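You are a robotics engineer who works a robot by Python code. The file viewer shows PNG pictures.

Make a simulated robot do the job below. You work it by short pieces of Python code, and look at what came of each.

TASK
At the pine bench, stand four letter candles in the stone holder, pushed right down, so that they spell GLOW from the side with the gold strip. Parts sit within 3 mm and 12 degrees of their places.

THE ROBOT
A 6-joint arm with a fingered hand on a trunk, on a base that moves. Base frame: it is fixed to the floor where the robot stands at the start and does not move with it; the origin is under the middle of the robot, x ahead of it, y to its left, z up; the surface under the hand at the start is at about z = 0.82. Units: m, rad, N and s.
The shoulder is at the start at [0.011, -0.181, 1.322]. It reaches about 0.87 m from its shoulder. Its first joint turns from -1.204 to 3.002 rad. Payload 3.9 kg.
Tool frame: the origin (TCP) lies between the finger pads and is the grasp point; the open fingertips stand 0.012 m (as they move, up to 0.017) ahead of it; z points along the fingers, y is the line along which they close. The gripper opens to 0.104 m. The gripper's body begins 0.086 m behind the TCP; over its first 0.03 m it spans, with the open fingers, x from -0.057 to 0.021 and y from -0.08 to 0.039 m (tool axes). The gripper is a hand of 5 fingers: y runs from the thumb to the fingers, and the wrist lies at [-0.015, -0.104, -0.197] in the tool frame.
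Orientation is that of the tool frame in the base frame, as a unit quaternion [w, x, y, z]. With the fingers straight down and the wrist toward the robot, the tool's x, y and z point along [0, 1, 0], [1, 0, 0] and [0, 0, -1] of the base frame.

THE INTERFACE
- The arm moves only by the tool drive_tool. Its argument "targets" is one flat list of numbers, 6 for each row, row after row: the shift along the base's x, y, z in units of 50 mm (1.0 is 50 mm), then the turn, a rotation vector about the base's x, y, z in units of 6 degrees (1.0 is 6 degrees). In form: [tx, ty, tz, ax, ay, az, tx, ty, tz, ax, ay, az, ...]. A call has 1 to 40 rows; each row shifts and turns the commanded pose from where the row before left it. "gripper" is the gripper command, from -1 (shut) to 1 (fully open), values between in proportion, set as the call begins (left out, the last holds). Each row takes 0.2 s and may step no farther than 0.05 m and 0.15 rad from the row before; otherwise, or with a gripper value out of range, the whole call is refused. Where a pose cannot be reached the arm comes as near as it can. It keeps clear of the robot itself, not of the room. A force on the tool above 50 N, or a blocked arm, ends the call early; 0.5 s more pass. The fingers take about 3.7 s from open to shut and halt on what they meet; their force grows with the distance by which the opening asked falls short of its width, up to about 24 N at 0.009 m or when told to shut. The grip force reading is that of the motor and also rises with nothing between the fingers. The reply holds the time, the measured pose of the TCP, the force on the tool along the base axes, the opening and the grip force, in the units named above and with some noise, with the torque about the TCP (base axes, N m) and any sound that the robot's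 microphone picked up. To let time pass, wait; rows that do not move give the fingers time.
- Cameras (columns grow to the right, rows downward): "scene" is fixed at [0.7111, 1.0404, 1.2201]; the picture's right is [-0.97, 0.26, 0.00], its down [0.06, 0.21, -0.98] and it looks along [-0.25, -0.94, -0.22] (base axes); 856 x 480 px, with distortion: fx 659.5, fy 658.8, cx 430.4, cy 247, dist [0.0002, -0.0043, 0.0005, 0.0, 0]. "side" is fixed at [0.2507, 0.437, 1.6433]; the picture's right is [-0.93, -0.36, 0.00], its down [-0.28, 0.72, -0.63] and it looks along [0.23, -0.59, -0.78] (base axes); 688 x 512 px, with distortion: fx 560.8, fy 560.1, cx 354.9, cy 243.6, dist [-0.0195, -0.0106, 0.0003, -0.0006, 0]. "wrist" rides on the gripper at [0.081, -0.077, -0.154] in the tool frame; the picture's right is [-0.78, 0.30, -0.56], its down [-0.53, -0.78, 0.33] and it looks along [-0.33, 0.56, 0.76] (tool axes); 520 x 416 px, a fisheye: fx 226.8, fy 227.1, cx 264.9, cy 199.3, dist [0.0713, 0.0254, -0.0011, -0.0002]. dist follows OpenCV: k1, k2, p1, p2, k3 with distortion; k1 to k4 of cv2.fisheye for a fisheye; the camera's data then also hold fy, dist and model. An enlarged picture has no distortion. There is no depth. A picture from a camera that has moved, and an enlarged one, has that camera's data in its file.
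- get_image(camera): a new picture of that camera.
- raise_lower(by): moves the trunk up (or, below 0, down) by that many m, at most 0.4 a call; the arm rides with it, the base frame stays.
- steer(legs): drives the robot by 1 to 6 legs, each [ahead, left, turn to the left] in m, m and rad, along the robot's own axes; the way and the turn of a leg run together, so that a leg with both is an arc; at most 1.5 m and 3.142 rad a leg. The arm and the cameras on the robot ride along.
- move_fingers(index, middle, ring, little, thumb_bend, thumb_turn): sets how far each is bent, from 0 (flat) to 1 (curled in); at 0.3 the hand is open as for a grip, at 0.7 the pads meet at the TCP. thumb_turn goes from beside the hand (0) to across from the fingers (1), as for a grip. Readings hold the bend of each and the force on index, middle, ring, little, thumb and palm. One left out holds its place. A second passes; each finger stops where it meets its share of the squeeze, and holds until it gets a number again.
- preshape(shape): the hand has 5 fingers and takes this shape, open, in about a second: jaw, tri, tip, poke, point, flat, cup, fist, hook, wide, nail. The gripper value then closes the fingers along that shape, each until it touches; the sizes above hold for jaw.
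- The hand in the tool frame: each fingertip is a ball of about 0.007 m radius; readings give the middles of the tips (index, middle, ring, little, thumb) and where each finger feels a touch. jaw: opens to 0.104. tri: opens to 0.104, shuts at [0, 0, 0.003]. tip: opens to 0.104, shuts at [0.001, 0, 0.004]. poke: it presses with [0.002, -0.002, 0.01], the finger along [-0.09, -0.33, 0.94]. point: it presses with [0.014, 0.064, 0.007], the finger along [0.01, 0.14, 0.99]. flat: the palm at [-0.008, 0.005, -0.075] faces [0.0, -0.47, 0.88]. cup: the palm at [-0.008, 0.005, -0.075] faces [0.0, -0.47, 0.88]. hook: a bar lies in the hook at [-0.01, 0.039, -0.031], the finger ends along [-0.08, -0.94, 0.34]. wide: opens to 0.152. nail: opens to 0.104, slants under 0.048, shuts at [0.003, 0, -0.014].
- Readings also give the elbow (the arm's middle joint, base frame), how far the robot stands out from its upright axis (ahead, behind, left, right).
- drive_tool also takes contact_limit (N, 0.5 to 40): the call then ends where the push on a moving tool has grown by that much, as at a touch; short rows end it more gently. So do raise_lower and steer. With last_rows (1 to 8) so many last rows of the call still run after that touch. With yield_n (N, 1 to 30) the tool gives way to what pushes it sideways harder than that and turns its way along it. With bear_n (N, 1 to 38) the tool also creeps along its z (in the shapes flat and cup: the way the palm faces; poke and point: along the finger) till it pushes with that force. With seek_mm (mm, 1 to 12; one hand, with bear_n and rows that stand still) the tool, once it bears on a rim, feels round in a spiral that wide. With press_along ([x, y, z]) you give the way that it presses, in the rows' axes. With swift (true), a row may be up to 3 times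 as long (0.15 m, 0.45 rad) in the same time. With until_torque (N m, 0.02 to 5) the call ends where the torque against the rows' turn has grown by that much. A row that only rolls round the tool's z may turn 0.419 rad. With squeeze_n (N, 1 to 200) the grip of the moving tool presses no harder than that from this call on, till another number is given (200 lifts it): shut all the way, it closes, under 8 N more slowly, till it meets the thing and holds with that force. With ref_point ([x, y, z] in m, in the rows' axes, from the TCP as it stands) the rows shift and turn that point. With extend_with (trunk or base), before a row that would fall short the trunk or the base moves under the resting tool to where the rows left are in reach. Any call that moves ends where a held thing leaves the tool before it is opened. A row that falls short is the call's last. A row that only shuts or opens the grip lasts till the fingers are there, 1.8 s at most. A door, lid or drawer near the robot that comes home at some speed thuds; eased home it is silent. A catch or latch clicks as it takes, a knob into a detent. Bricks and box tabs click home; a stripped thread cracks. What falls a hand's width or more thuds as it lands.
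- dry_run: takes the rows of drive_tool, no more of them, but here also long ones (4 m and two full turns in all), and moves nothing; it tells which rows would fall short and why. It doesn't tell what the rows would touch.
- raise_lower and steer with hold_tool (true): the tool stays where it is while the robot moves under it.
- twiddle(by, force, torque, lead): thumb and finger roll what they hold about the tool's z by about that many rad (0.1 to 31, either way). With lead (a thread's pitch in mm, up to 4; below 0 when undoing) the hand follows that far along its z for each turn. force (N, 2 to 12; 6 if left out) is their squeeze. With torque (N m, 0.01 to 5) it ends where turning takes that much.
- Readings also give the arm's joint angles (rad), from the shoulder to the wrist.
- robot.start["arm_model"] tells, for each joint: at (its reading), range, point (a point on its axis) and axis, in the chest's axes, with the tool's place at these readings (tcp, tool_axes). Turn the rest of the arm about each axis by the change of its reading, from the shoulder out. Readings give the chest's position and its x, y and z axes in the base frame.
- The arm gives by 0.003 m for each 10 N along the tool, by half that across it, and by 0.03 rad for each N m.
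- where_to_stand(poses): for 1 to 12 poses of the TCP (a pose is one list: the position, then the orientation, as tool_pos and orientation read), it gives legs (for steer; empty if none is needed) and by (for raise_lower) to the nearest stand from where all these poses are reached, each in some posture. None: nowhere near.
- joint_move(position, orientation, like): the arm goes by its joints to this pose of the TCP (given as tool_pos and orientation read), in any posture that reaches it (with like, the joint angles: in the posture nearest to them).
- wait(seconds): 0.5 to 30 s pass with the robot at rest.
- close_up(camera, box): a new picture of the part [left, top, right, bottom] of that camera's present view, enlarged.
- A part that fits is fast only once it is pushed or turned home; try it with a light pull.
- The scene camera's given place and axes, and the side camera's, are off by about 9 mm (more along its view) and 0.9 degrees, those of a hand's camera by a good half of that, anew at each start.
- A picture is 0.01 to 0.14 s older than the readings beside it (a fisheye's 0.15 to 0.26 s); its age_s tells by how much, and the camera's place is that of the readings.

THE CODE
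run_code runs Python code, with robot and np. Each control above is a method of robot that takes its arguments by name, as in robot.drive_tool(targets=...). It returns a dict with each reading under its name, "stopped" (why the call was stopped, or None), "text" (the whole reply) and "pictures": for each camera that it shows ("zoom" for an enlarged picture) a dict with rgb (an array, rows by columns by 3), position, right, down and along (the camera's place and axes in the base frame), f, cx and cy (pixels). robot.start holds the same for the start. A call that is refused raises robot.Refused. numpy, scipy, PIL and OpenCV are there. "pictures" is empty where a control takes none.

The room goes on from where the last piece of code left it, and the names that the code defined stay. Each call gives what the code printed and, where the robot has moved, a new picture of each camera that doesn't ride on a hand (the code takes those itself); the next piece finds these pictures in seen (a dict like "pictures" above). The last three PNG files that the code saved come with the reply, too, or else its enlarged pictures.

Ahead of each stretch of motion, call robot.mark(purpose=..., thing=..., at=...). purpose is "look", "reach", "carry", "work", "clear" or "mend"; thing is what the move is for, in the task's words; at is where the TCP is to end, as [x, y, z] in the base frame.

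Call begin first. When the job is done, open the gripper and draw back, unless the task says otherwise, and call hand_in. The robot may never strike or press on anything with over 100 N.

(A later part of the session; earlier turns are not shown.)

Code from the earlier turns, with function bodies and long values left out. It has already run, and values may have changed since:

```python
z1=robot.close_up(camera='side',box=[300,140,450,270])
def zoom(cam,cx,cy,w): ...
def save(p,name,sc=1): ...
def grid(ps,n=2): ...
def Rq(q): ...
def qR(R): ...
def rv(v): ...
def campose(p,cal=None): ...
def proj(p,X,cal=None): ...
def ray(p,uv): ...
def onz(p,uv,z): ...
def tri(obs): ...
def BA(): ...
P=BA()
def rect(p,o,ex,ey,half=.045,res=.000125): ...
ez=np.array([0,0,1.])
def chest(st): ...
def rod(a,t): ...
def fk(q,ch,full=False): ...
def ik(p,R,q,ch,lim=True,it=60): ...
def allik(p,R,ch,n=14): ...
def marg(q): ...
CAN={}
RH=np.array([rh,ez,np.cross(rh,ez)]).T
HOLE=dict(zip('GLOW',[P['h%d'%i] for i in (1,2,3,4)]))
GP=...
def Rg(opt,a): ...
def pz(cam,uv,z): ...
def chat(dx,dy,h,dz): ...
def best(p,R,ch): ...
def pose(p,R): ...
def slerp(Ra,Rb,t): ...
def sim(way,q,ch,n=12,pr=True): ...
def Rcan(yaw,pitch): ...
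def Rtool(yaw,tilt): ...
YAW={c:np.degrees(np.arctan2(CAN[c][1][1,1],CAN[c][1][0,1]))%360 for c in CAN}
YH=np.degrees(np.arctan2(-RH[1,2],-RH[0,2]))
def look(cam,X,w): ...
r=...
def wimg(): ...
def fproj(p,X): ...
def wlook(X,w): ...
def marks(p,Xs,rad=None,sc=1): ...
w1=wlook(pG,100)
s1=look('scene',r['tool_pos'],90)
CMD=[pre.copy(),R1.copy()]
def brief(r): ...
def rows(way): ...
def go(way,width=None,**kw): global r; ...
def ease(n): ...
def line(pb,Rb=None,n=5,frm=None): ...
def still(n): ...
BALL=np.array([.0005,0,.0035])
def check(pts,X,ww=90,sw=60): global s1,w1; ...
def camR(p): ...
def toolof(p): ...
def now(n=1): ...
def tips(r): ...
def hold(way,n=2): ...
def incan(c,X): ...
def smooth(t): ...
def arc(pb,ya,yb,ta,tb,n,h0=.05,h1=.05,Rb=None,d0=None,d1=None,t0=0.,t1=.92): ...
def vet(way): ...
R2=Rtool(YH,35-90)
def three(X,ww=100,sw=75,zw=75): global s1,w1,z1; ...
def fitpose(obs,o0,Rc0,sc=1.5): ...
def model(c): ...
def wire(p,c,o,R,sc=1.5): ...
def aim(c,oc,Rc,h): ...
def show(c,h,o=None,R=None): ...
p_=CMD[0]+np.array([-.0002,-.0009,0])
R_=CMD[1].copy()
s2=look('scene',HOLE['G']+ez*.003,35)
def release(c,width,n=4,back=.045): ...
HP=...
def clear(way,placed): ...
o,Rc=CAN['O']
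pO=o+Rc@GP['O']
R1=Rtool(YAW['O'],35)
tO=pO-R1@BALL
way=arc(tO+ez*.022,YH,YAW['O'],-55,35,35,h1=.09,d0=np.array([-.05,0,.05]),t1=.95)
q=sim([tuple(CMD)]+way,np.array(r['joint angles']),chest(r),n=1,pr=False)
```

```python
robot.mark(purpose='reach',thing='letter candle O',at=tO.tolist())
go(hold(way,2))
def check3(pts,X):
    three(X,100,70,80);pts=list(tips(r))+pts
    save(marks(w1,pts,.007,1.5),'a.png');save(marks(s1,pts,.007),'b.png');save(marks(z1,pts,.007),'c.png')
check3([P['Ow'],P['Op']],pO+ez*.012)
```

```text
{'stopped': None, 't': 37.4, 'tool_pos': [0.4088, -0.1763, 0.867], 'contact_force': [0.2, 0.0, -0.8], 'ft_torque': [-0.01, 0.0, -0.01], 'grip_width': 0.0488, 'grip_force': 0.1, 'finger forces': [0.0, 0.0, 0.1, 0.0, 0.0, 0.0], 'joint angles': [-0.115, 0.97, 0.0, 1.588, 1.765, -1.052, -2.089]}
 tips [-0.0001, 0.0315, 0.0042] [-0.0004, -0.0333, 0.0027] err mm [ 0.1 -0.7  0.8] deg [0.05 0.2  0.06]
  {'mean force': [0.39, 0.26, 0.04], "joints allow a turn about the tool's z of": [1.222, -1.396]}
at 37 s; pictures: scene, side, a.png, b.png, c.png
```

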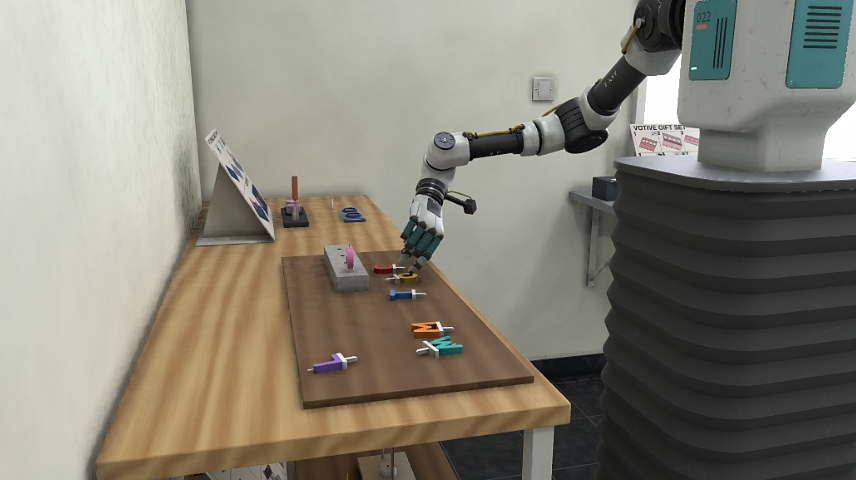

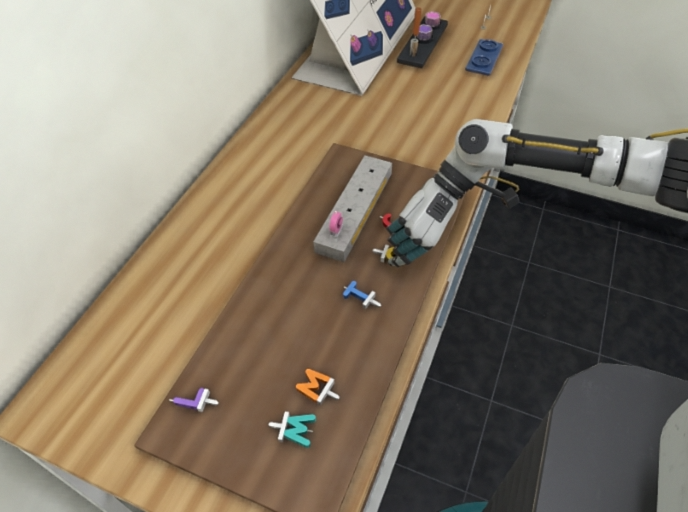

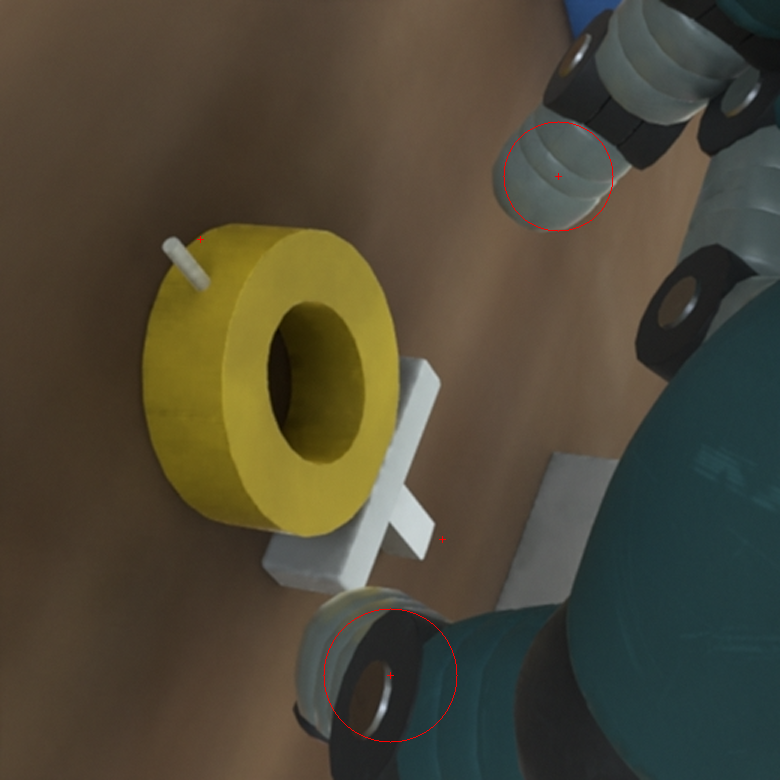

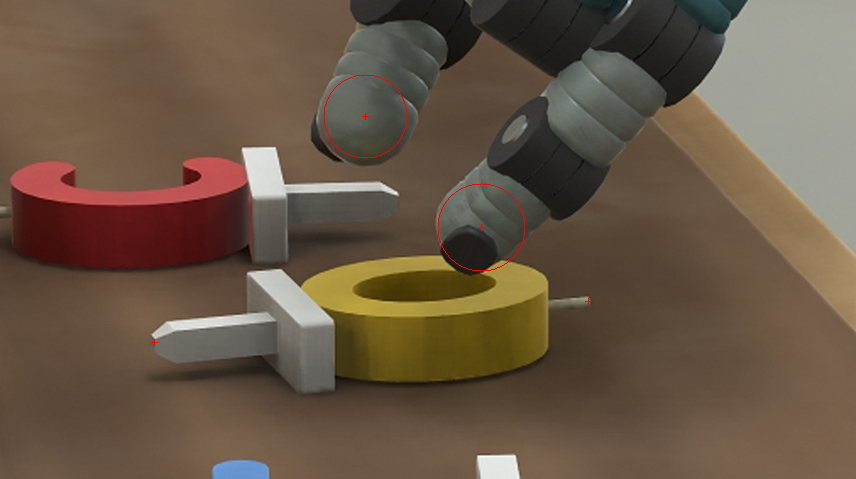

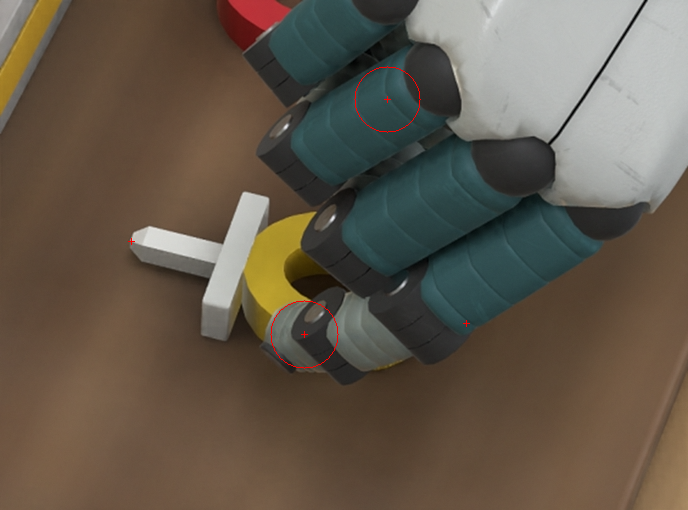

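```python
print([incan('O',x) for x in tips(r)])
go(hold(line(tO+np.array([0,.0005,0]),n=5),2),contact_limit=4)
print([incan('O',x) for x in tips(r)])
check3([P['Ow'],P['Op']],pO)
```

```text
[array([30.8001, 25.1398, 23.6444]), array([-34.0021,  25.6841,  24.9734])]
{'stopped': None, 't': 39.0, 'tool_pos': [0.408, -0.1747, 0.8432], 'contact_force': [-0.1, -0.3, 0.1], 'ft_torque': [-0.08, -0.02, -0.01], 'grip_width': 0.0489, 'grip_force': 0.1, 'finger forces': [0.0, 0.0, 0.0, 0.0, 0.9, 0.1], 'joint angles': [-0.086, 0.901, 0.0, 1.527, 1.716, -1.082, -2.135]}
 tips [-0.0001, 0.0315, 0.0042] [-0.0004, -0.0333, 0.0027] err mm [-0.7  0.4 -1. ] deg [0.05 0.2  0.06]
  {'mean force': [-0.06, -0.52, 0.93], 'touch': [None, None, None, None, [0.0031, -0.0371, 0.0119]], "joints allow a turn about the tool's z of": [1.222, -1.396]}
[array([32.4467, 25.8388, -0.1556]), array([-32.3554,  26.383 ,   1.1734])]
at 39 s; pictures: scene, side, a.png, b.png, c.png
```

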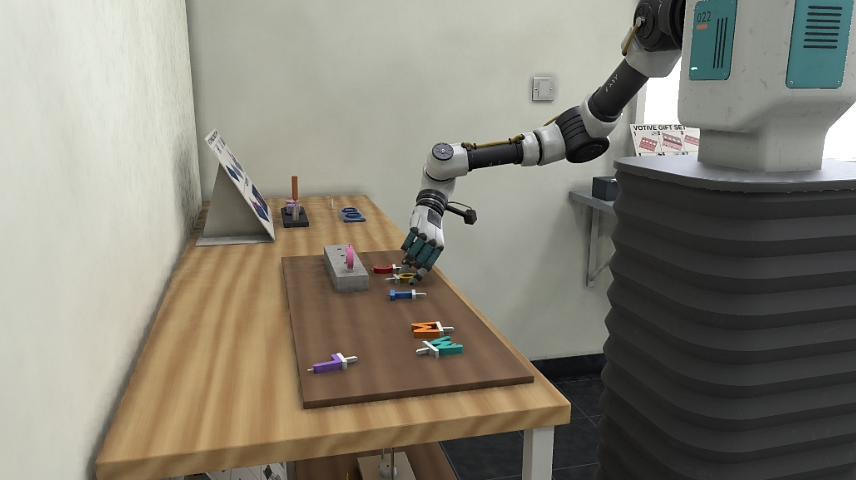

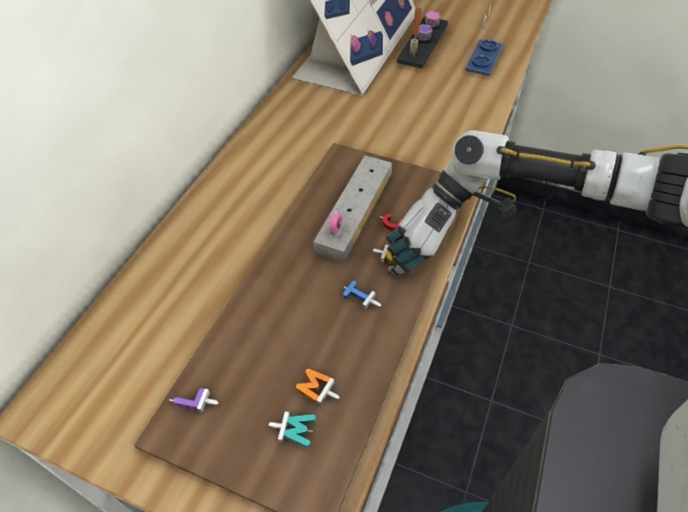

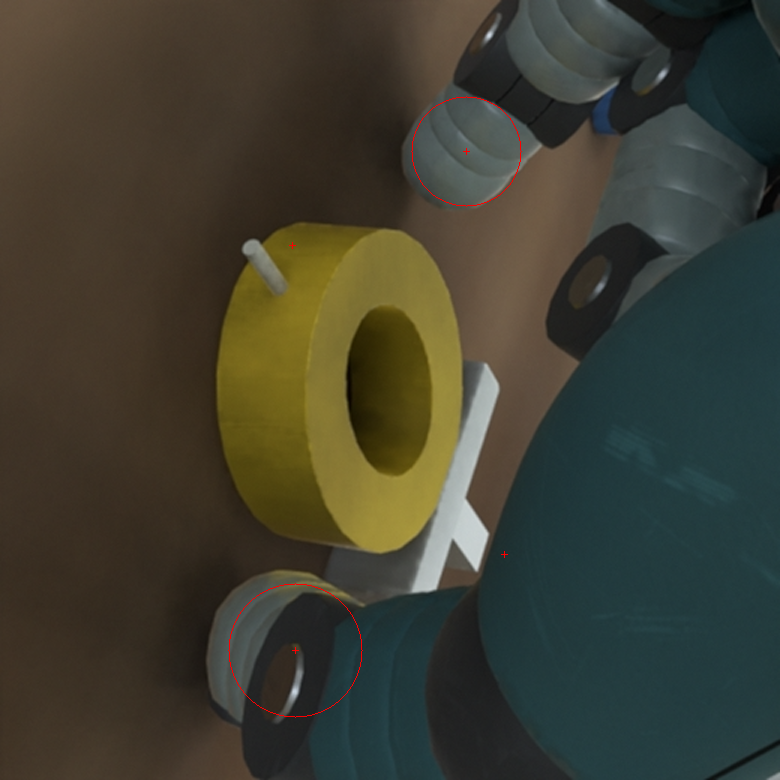

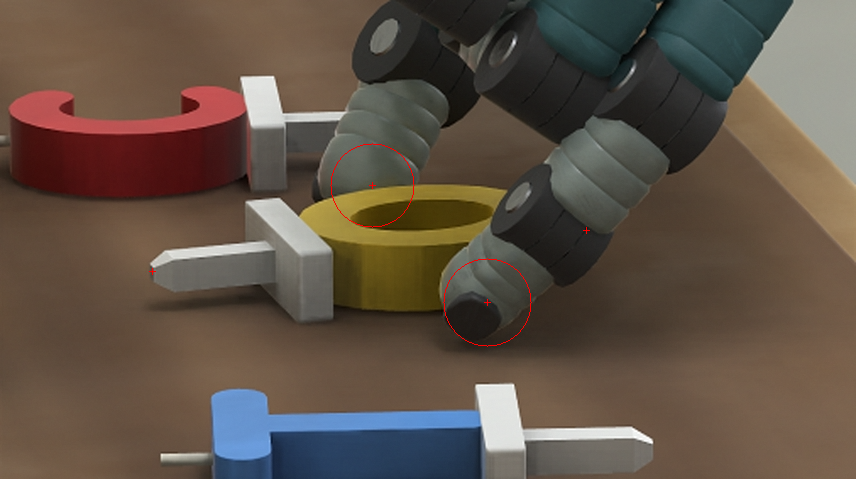

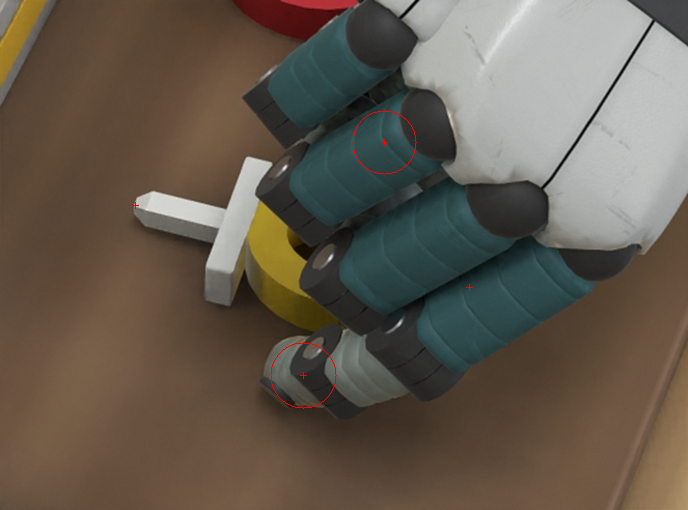

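```python
go(hold(line(CMD[0]+ez*.0008,n=1),5),width=0,squeeze_n=10)
check3([P['Ow'],P['Op']],pO)
tH=HOLE['O']+RH@GP['O']-R2@BALL
way=hold(arc(tH+ez*.036,YAW['O'],YH,35,-55,38,h0=.14,d1=np.array([-.05,-.01,.06]),t0=.07,t1=.98),2);vet(way);clear(way,'G')
def pegpath(c,way,R1,t1):
    o,Rc=CAN[c];return np.array([p+R@R1.T@(o-Rc[:,1]*.02-t1) for p,R in way])
print(pegpath('O',way,R1,tO)[::3])
```

```text
{'stopped': None, 't': 41.6, 'tool_pos': [0.4083, -0.1749, 0.8437], 'contact_force': [0.0, 0.5, 0.5], 'ft_torque': [-0.01, 0.0, 0.01], 'grip_width': 0.0278, 'grip_force': 9.6, 'finger forces': [9.2, 0.0, 0.1, 0.0, 9.1, 0.1], 'joint angles': [-0.084, 0.901, 0.0, 1.527, 1.717, -1.082, -2.135]}
 tips [0.0003, 0.0206, 0.0041] [0.0006, -0.0232, 0.003] err mm [-0.4  0.2 -1.3] deg [ 0.2   0.2  -0.02]
  {'mean force': [-0.03, 0.24, 0.1], 'touch': [[0.0004, 0.0165, 0.0043], None, None, None, [0.0002, -0.0182, 0.0027]], "joints allow a turn about the tool's z of": [1.222, -1.396]}
max step 0.008251255694230747 0.1295685269898052 every row is in reach
fingertips at the last pose, as now bent (base frame): [[0.522, -0.308, 0.927], [0.466, -0.284, 0.955], [0.451, -0.281, 0.946], [0.44, -0.28, 0.939], [0.522, -0.264, 0.927]]
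clear of candles 0.049 lowest body 0.867
[[ 0.4563 -0.1722  0.8467]
 [ 0.4571 -0.1737  0.8675]
 [ 0.458  -0.1894  0.8853]
 [ 0.4569 -0.2097  0.9017]
 [ 0.4536 -0.2315  0.9147]
 [ 0.4499 -0.2514  0.9232]
 [ 0.4485 -0.2667  0.9267]
 [ 0.4521 -0.2765  0.9254]
 [ 0.4616 -0.2819  0.9201]
 [ 0.4761 -0.2846  0.9119]
 [ 0.4928 -0.286   0.9023]
 [ 0.5086 -0.2868  0.8925]
 [ 0.5208 -0.287   0.8838]
 [ 0.5229 -0.2867  0.8813]]
at 42 s; pictures: scene, side, a.png, b.png, c.png
```

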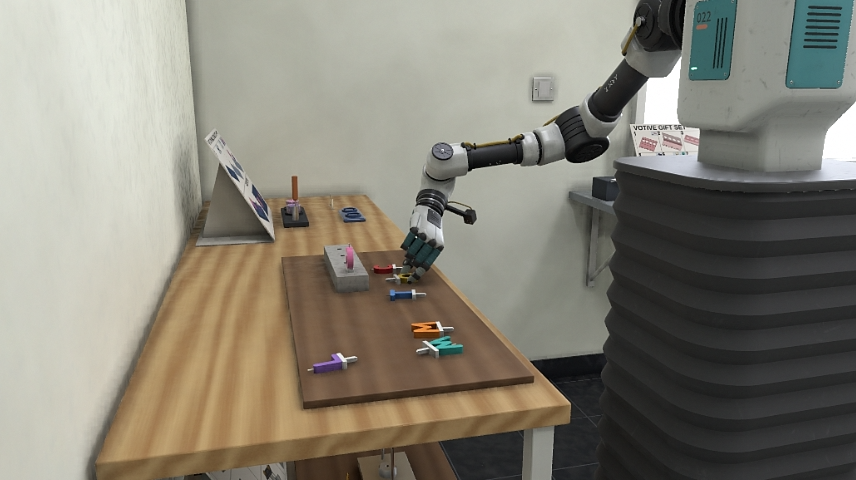

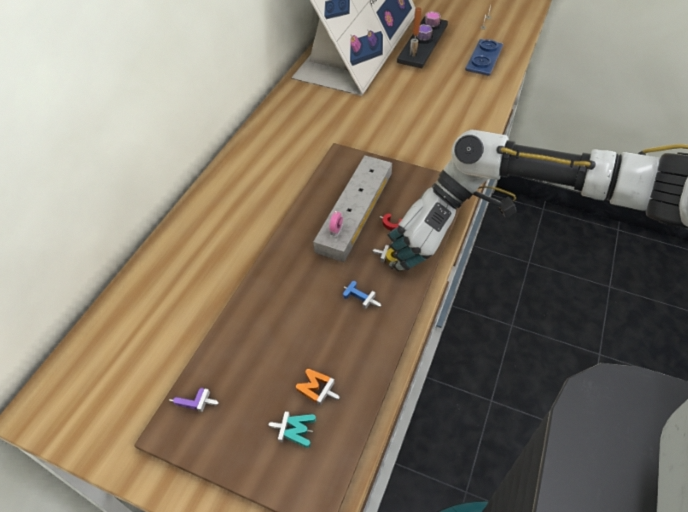

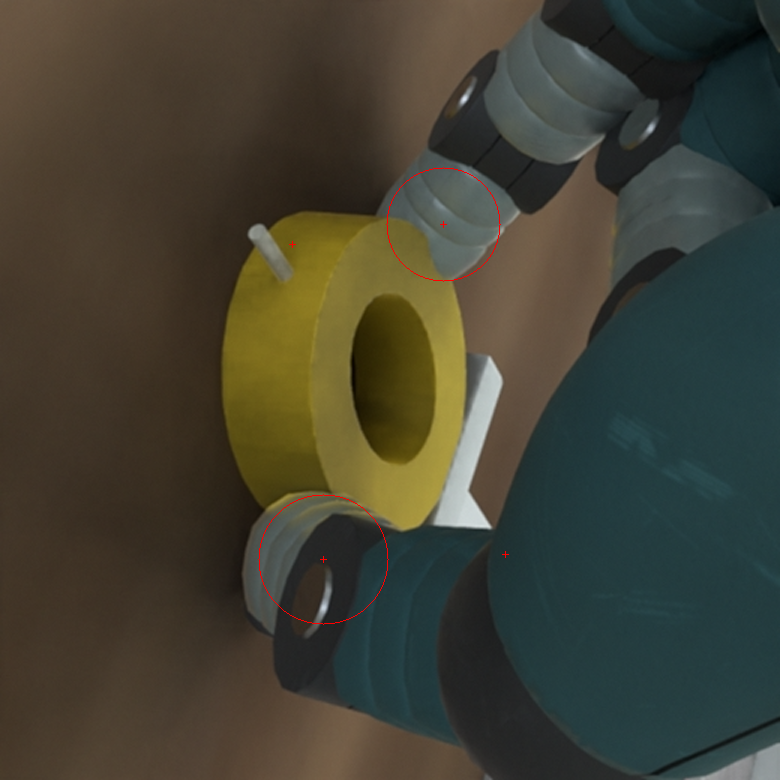

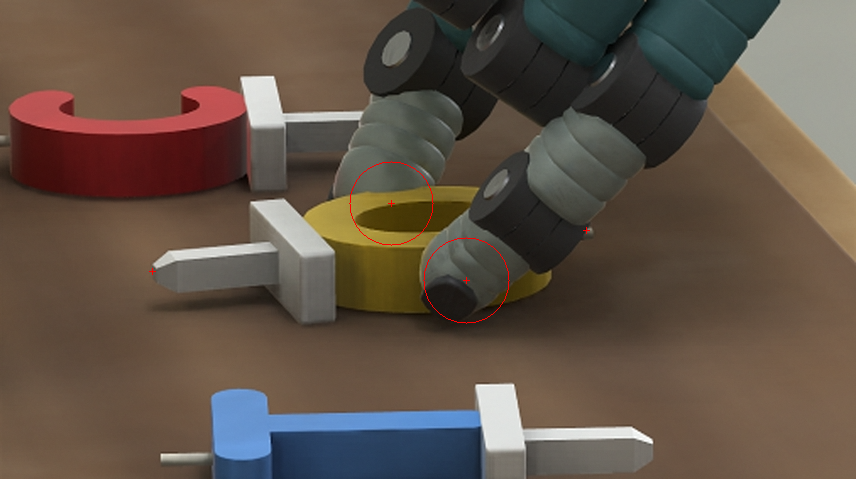

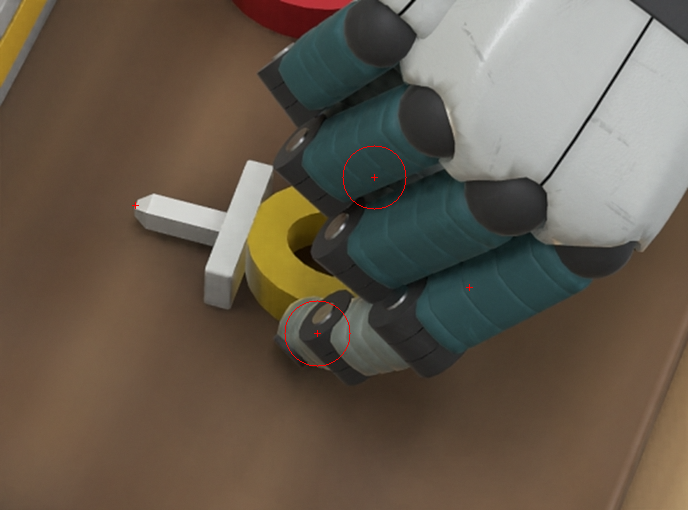

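```python
robot.mark(purpose='carry',thing='letter candle O',at=tH.tolist())
go(way)
three(HOLE['O']+ez*.045,110,95,80)
save(w1,'a.png',1.5);save(s1,'b.png',1.5);save(z1,'c.png',1.5)
```

```text
{'stopped': None, 't': 49.7, 'tool_pos': [0.5183, -0.2872, 0.9293], 'contact_force': [-0.7, 1.0, 0.8], 'ft_torque': [-0.04, 0.0, -0.02], 'grip_width': 0.0282, 'grip_force': 10.1, 'finger forces': [9.3, 0.0, 0.1, 0.1, 9.1, 0.1], 'joint angles': [0.03, 0.511, 0.0, 1.442, -0.452, -0.773, 2.344]}
 tips [0.0003, 0.0206, 0.0041] [0.0006, -0.0232, 0.003] err mm [-0.4 -0.6  0.4] deg [ 0.22 -0.03  0.01]
  {'mean force': [0.24, 0.19, -0.51], 'touch': [[0.0, 0.0158, 0.0041], None, None, None, [0.0002, -0.0181, 0.0026]], "joints allow a turn about the tool's z of": [1.396, -0.698]}
at 50 s; pictures: scene, side, a.png, b.png, c.png
```

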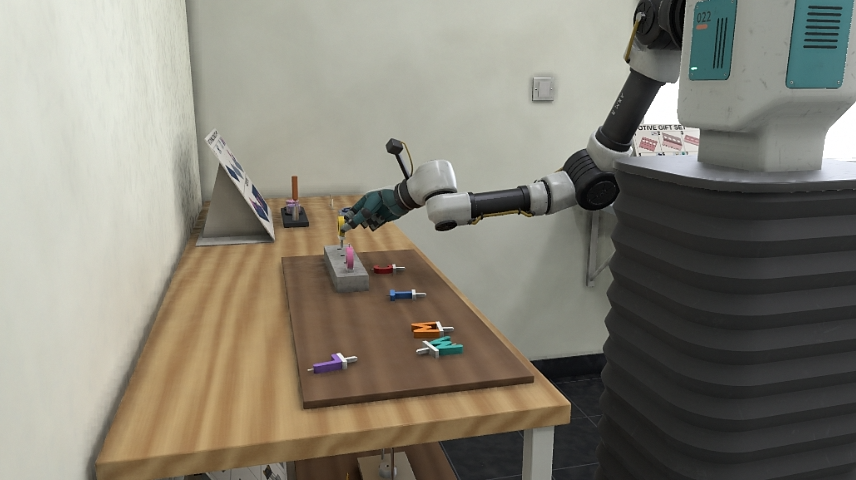

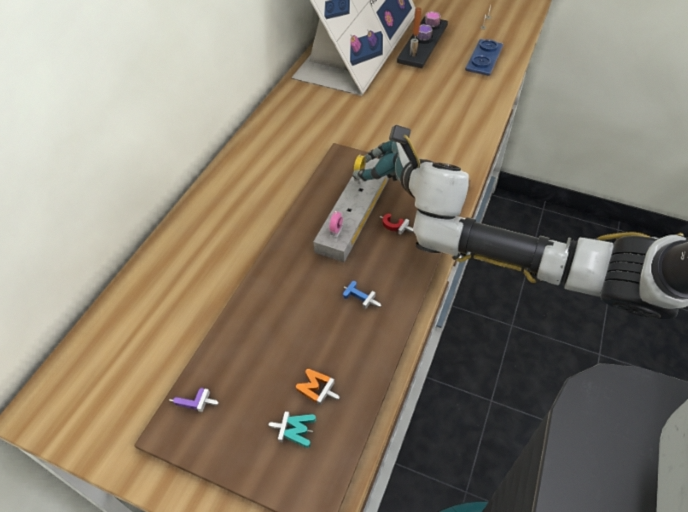

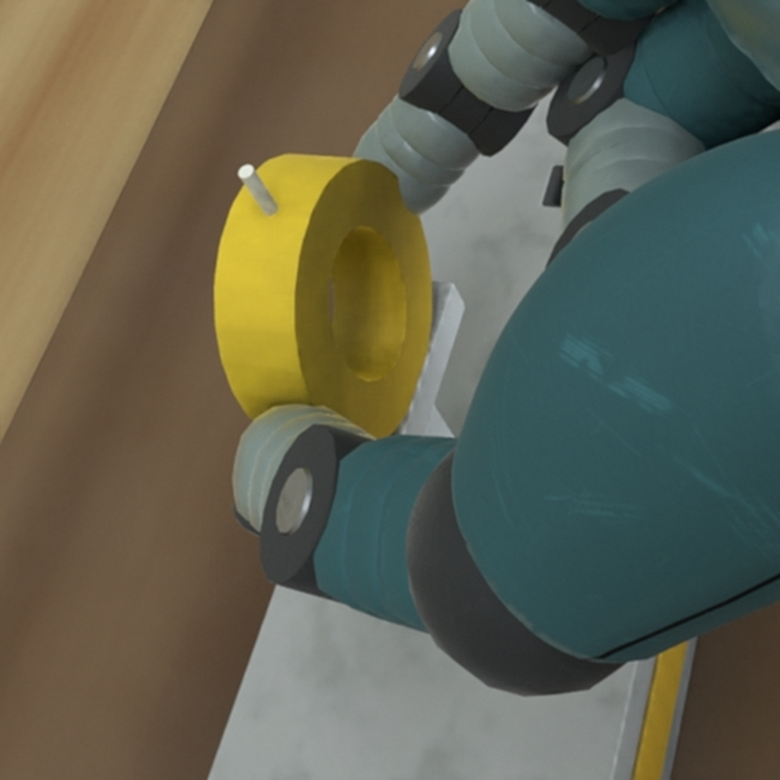

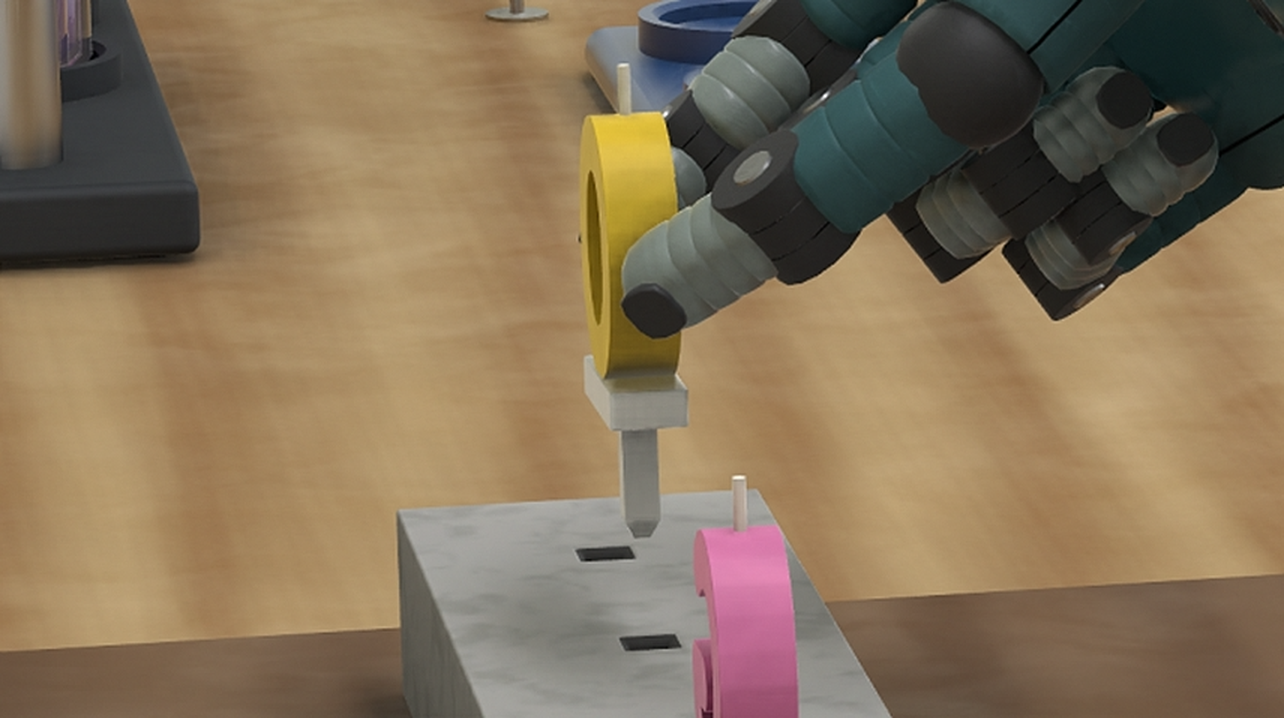

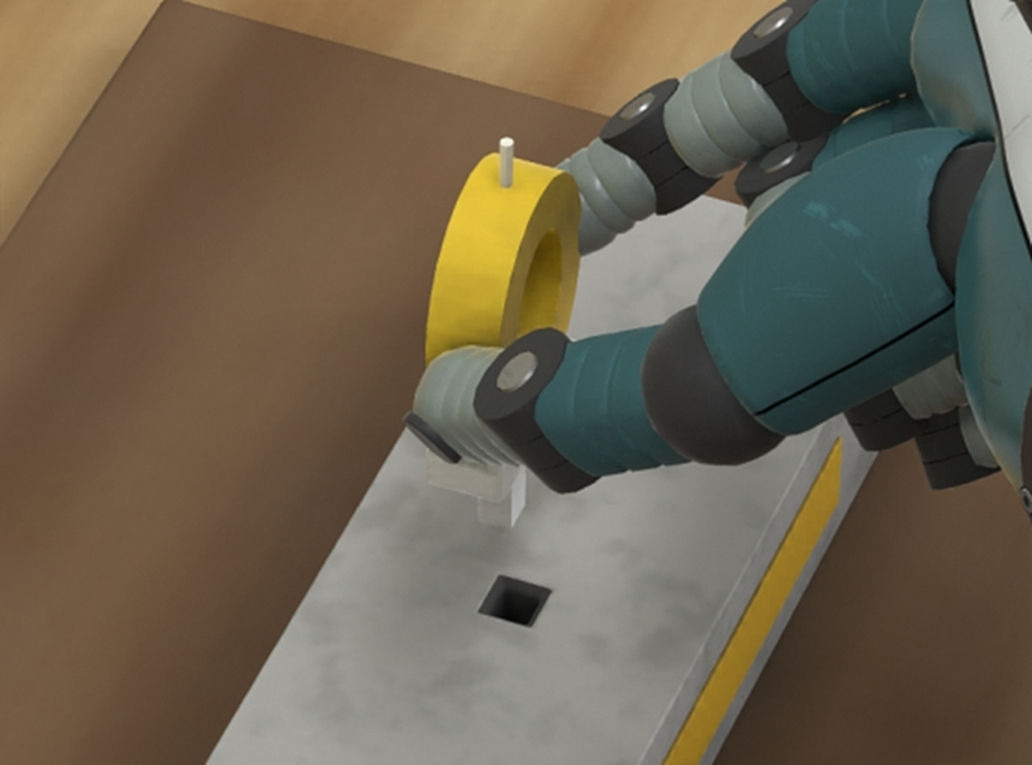

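```python
oc,Rc=fitpose([(s1,(0,53.9,0),(623,65)),(s1,(0,-20,0),(642,536)),(s1,(-16,6,-5.8),(609,394)),(s1,(-16,6,5.8),(688,390)),(s1,(-16,0,-5.8),(611,430)),(s1,(-16,0,5.8),(688,426)),(s1,(16,6,-5.8),(584,357)),
 (z1,(0,53.9,0),(506.5,142)),(z1,(-2.75,-17,2.75),(511,527)),(z1,(-2.75,-17,-2.75),(479,519)),(z1,(2.75,-17,2.75),(525,506)),(z1,(-16,0,-5.8),(428,484)),(z1,(-16,0,5.8),(497,502))],HOLE['O'],RH)
save(wire(s1,'O',oc,Rc),'b.png');save(wire(z1,'O',oc,Rc),'c.png')
```

```text
res [-0.4 -0.9 -0.4  0.5  0.6 -0.3 -1.2 -0.7  0.3  1.5 -0.2  1.1  0.2 -1.6  0.4 -1.   0.7  0.9 -0.9 -0.1  0.5 -0.6 -1.9  0.3  1.4  2. ]
off mm [ 1.3075  1.7725 37.6275] rot deg [1.8953 0.2684 0.2532]
at 50 s; pictures: b.png, c.png
```

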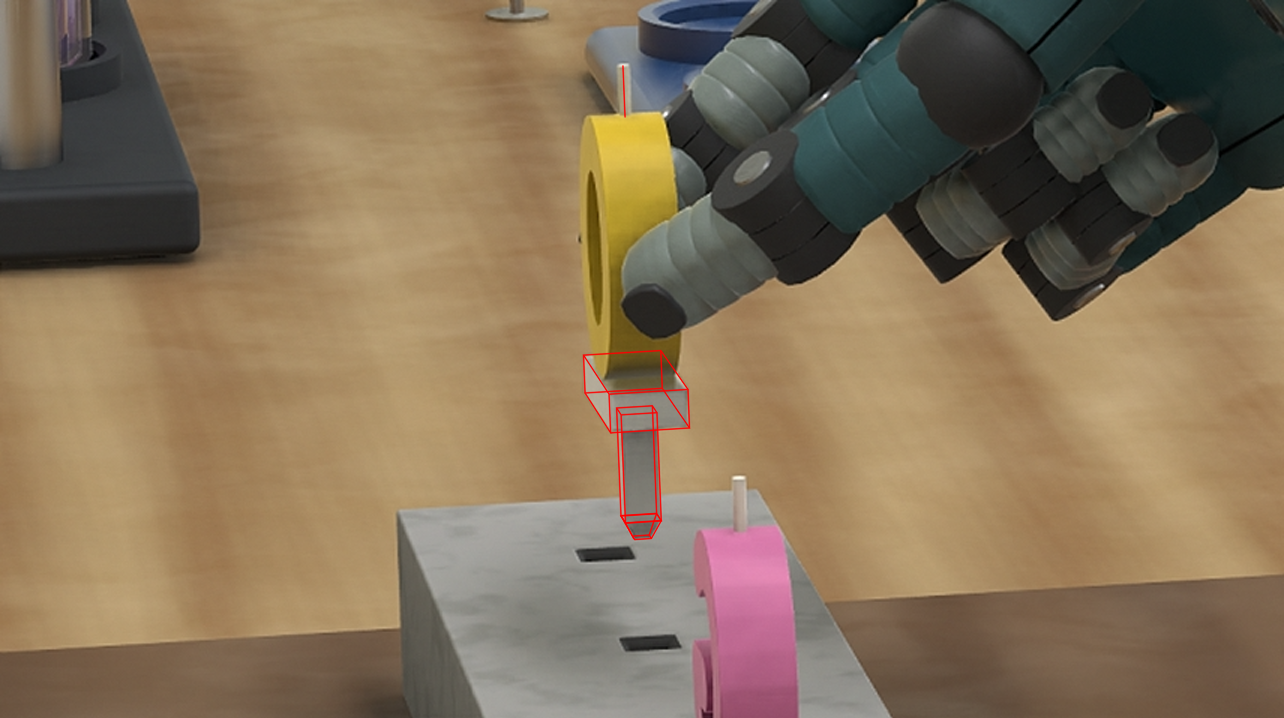

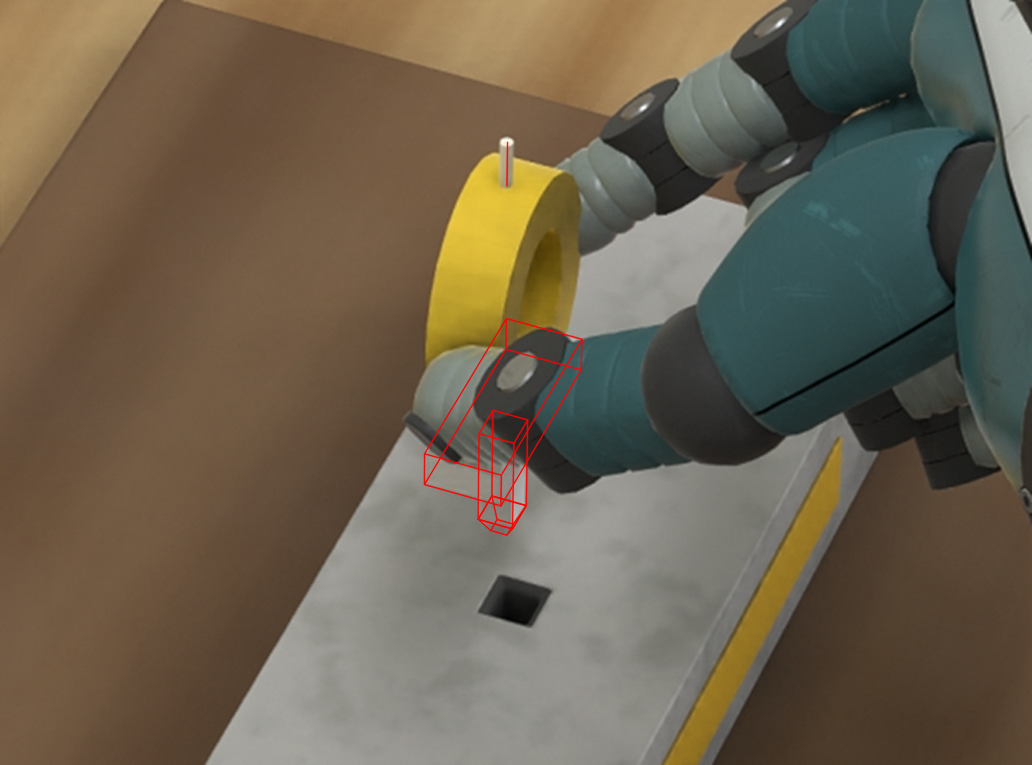

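```python
pt,Rt=aim('O',oc,Rc,.0205)
go(hold(line(pt,Rt,n=5),2))
show('O',.0205)
```

```text
{'stopped': None, 't': 51.4, 'tool_pos': [0.5163, -0.2875, 0.9107], 'contact_force': [0.0, 0.4, -0.2], 'ft_torque': [-0.02, 0.0, -0.01], 'grip_width': 0.0282, 'grip_force': 9.7, 'finger forces': [9.2, 0.1, 0.1, 0.0, 9.0, 0.1], 'joint angles': [0.031, 0.483, 0.0, 1.363, -0.567, -0.709, 2.419]}
 tips [0.0003, 0.0206, 0.0041] [0.0006, -0.0232, 0.003] err mm [-1.  -0.  -1.1] deg [ 0.22 -0.05  0.18]
  {'mean force': [-0.07, 0.08, -0.29], 'touch': [[0.0003, 0.016, 0.0042], None, None, None, [-0.0008, -0.0183, 0.0032]], "joints allow a turn about the tool's z of": [1.396, -0.524]}
at 51 s; pictures: scene, side, b.png, c.png
```

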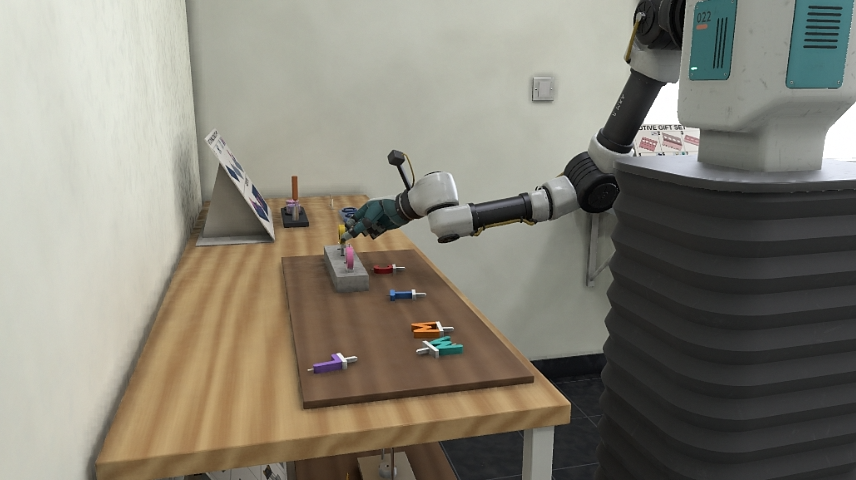

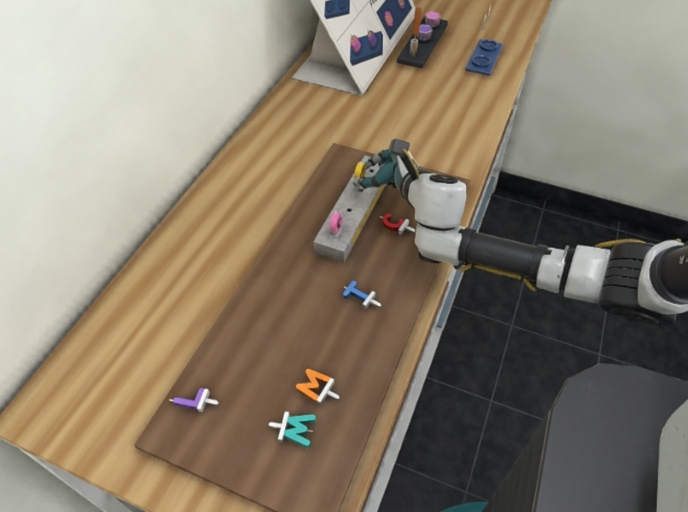

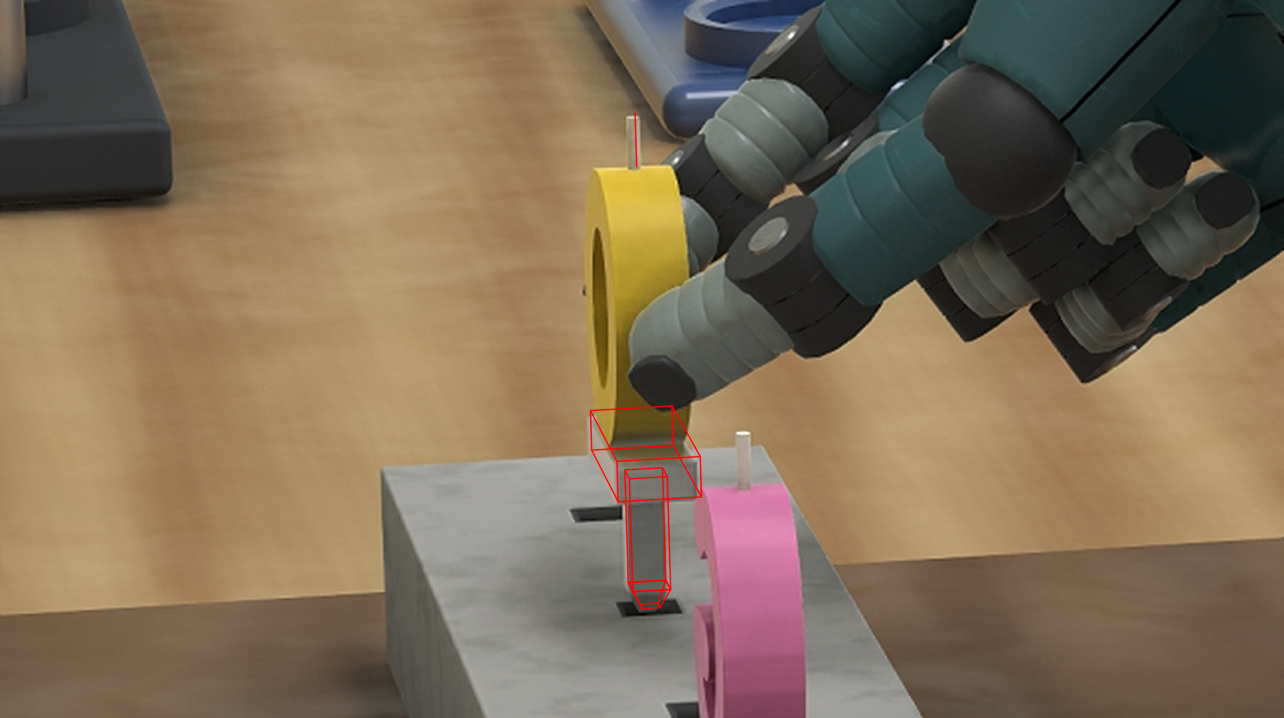

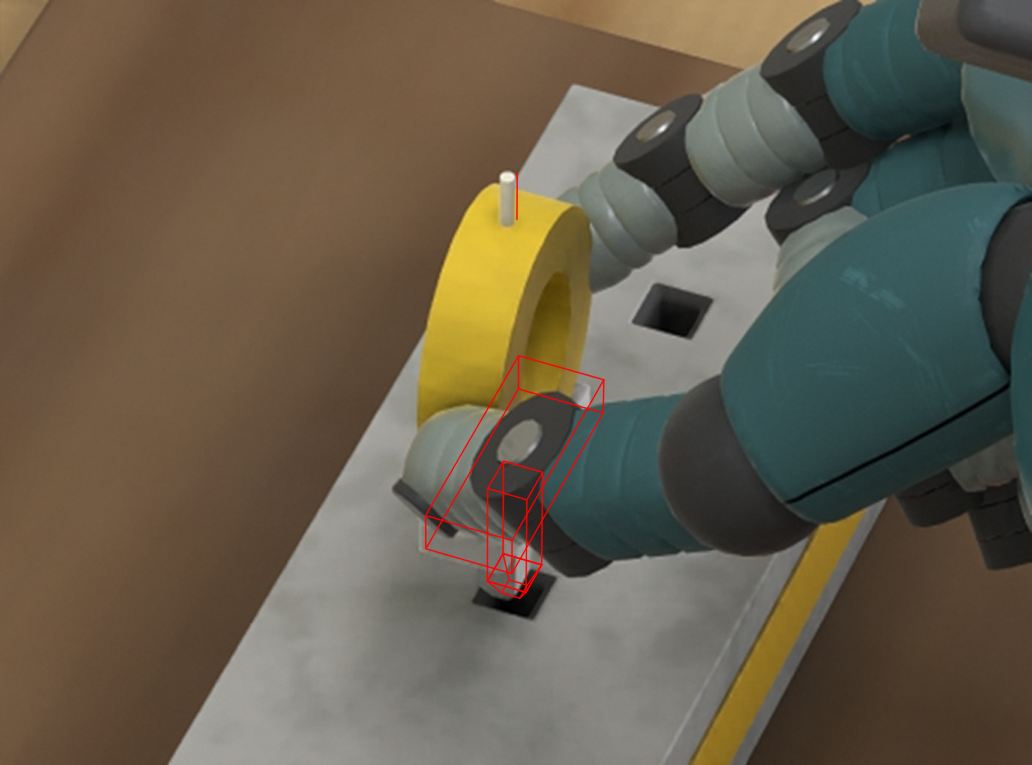

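```python
def push(c,dxy,depth=.0245):
    p_=CMD[0]+np.array([dxy[0],dxy[1],0]);R_=CMD[1].copy()
    robot.mark(purpose='work',thing='letter candle '+c,at=(p_-ez*.0205).tolist())
    go(hold([(p_-ez*d,R_) for d in np.linspace(.002,depth,9)],2),contact_limit=9)
    show(c,0)
push('O',(-.0005,-.0006))
```

```text
{'stopped': None, 't': 53.8, 'tool_pos': [0.5165, -0.2881, 0.8901], 'contact_force': [-0.3, -0.2, 4.0], 'ft_torque': [0.0, -0.03, -0.02], 'grip_width': 0.0281, 'grip_force': 10.3, 'finger forces': [10.0, 0.1, 0.0, 0.1, 8.9, 0.0], 'joint angles': [0.045, 0.463, 0.0, 1.272, -0.646, -0.642, 2.492]}
 tips [0.0003, 0.0206, 0.0041] [0.001, -0.0227, 0.0033] err mm [-0.3 -0.   2.8] deg [ 0.22 -0.15  0.18]
  {'mean force': [-0.01, -0.93, 3.04], 'touch': [[0.0014, 0.0173, 0.0043], None, None, None, [0.0017, -0.0181, 0.0022]], "joints allow a turn about the tool's z of": [1.571, -0.349]}
at 54 s; pictures: scene, side, b.png, c.png
```

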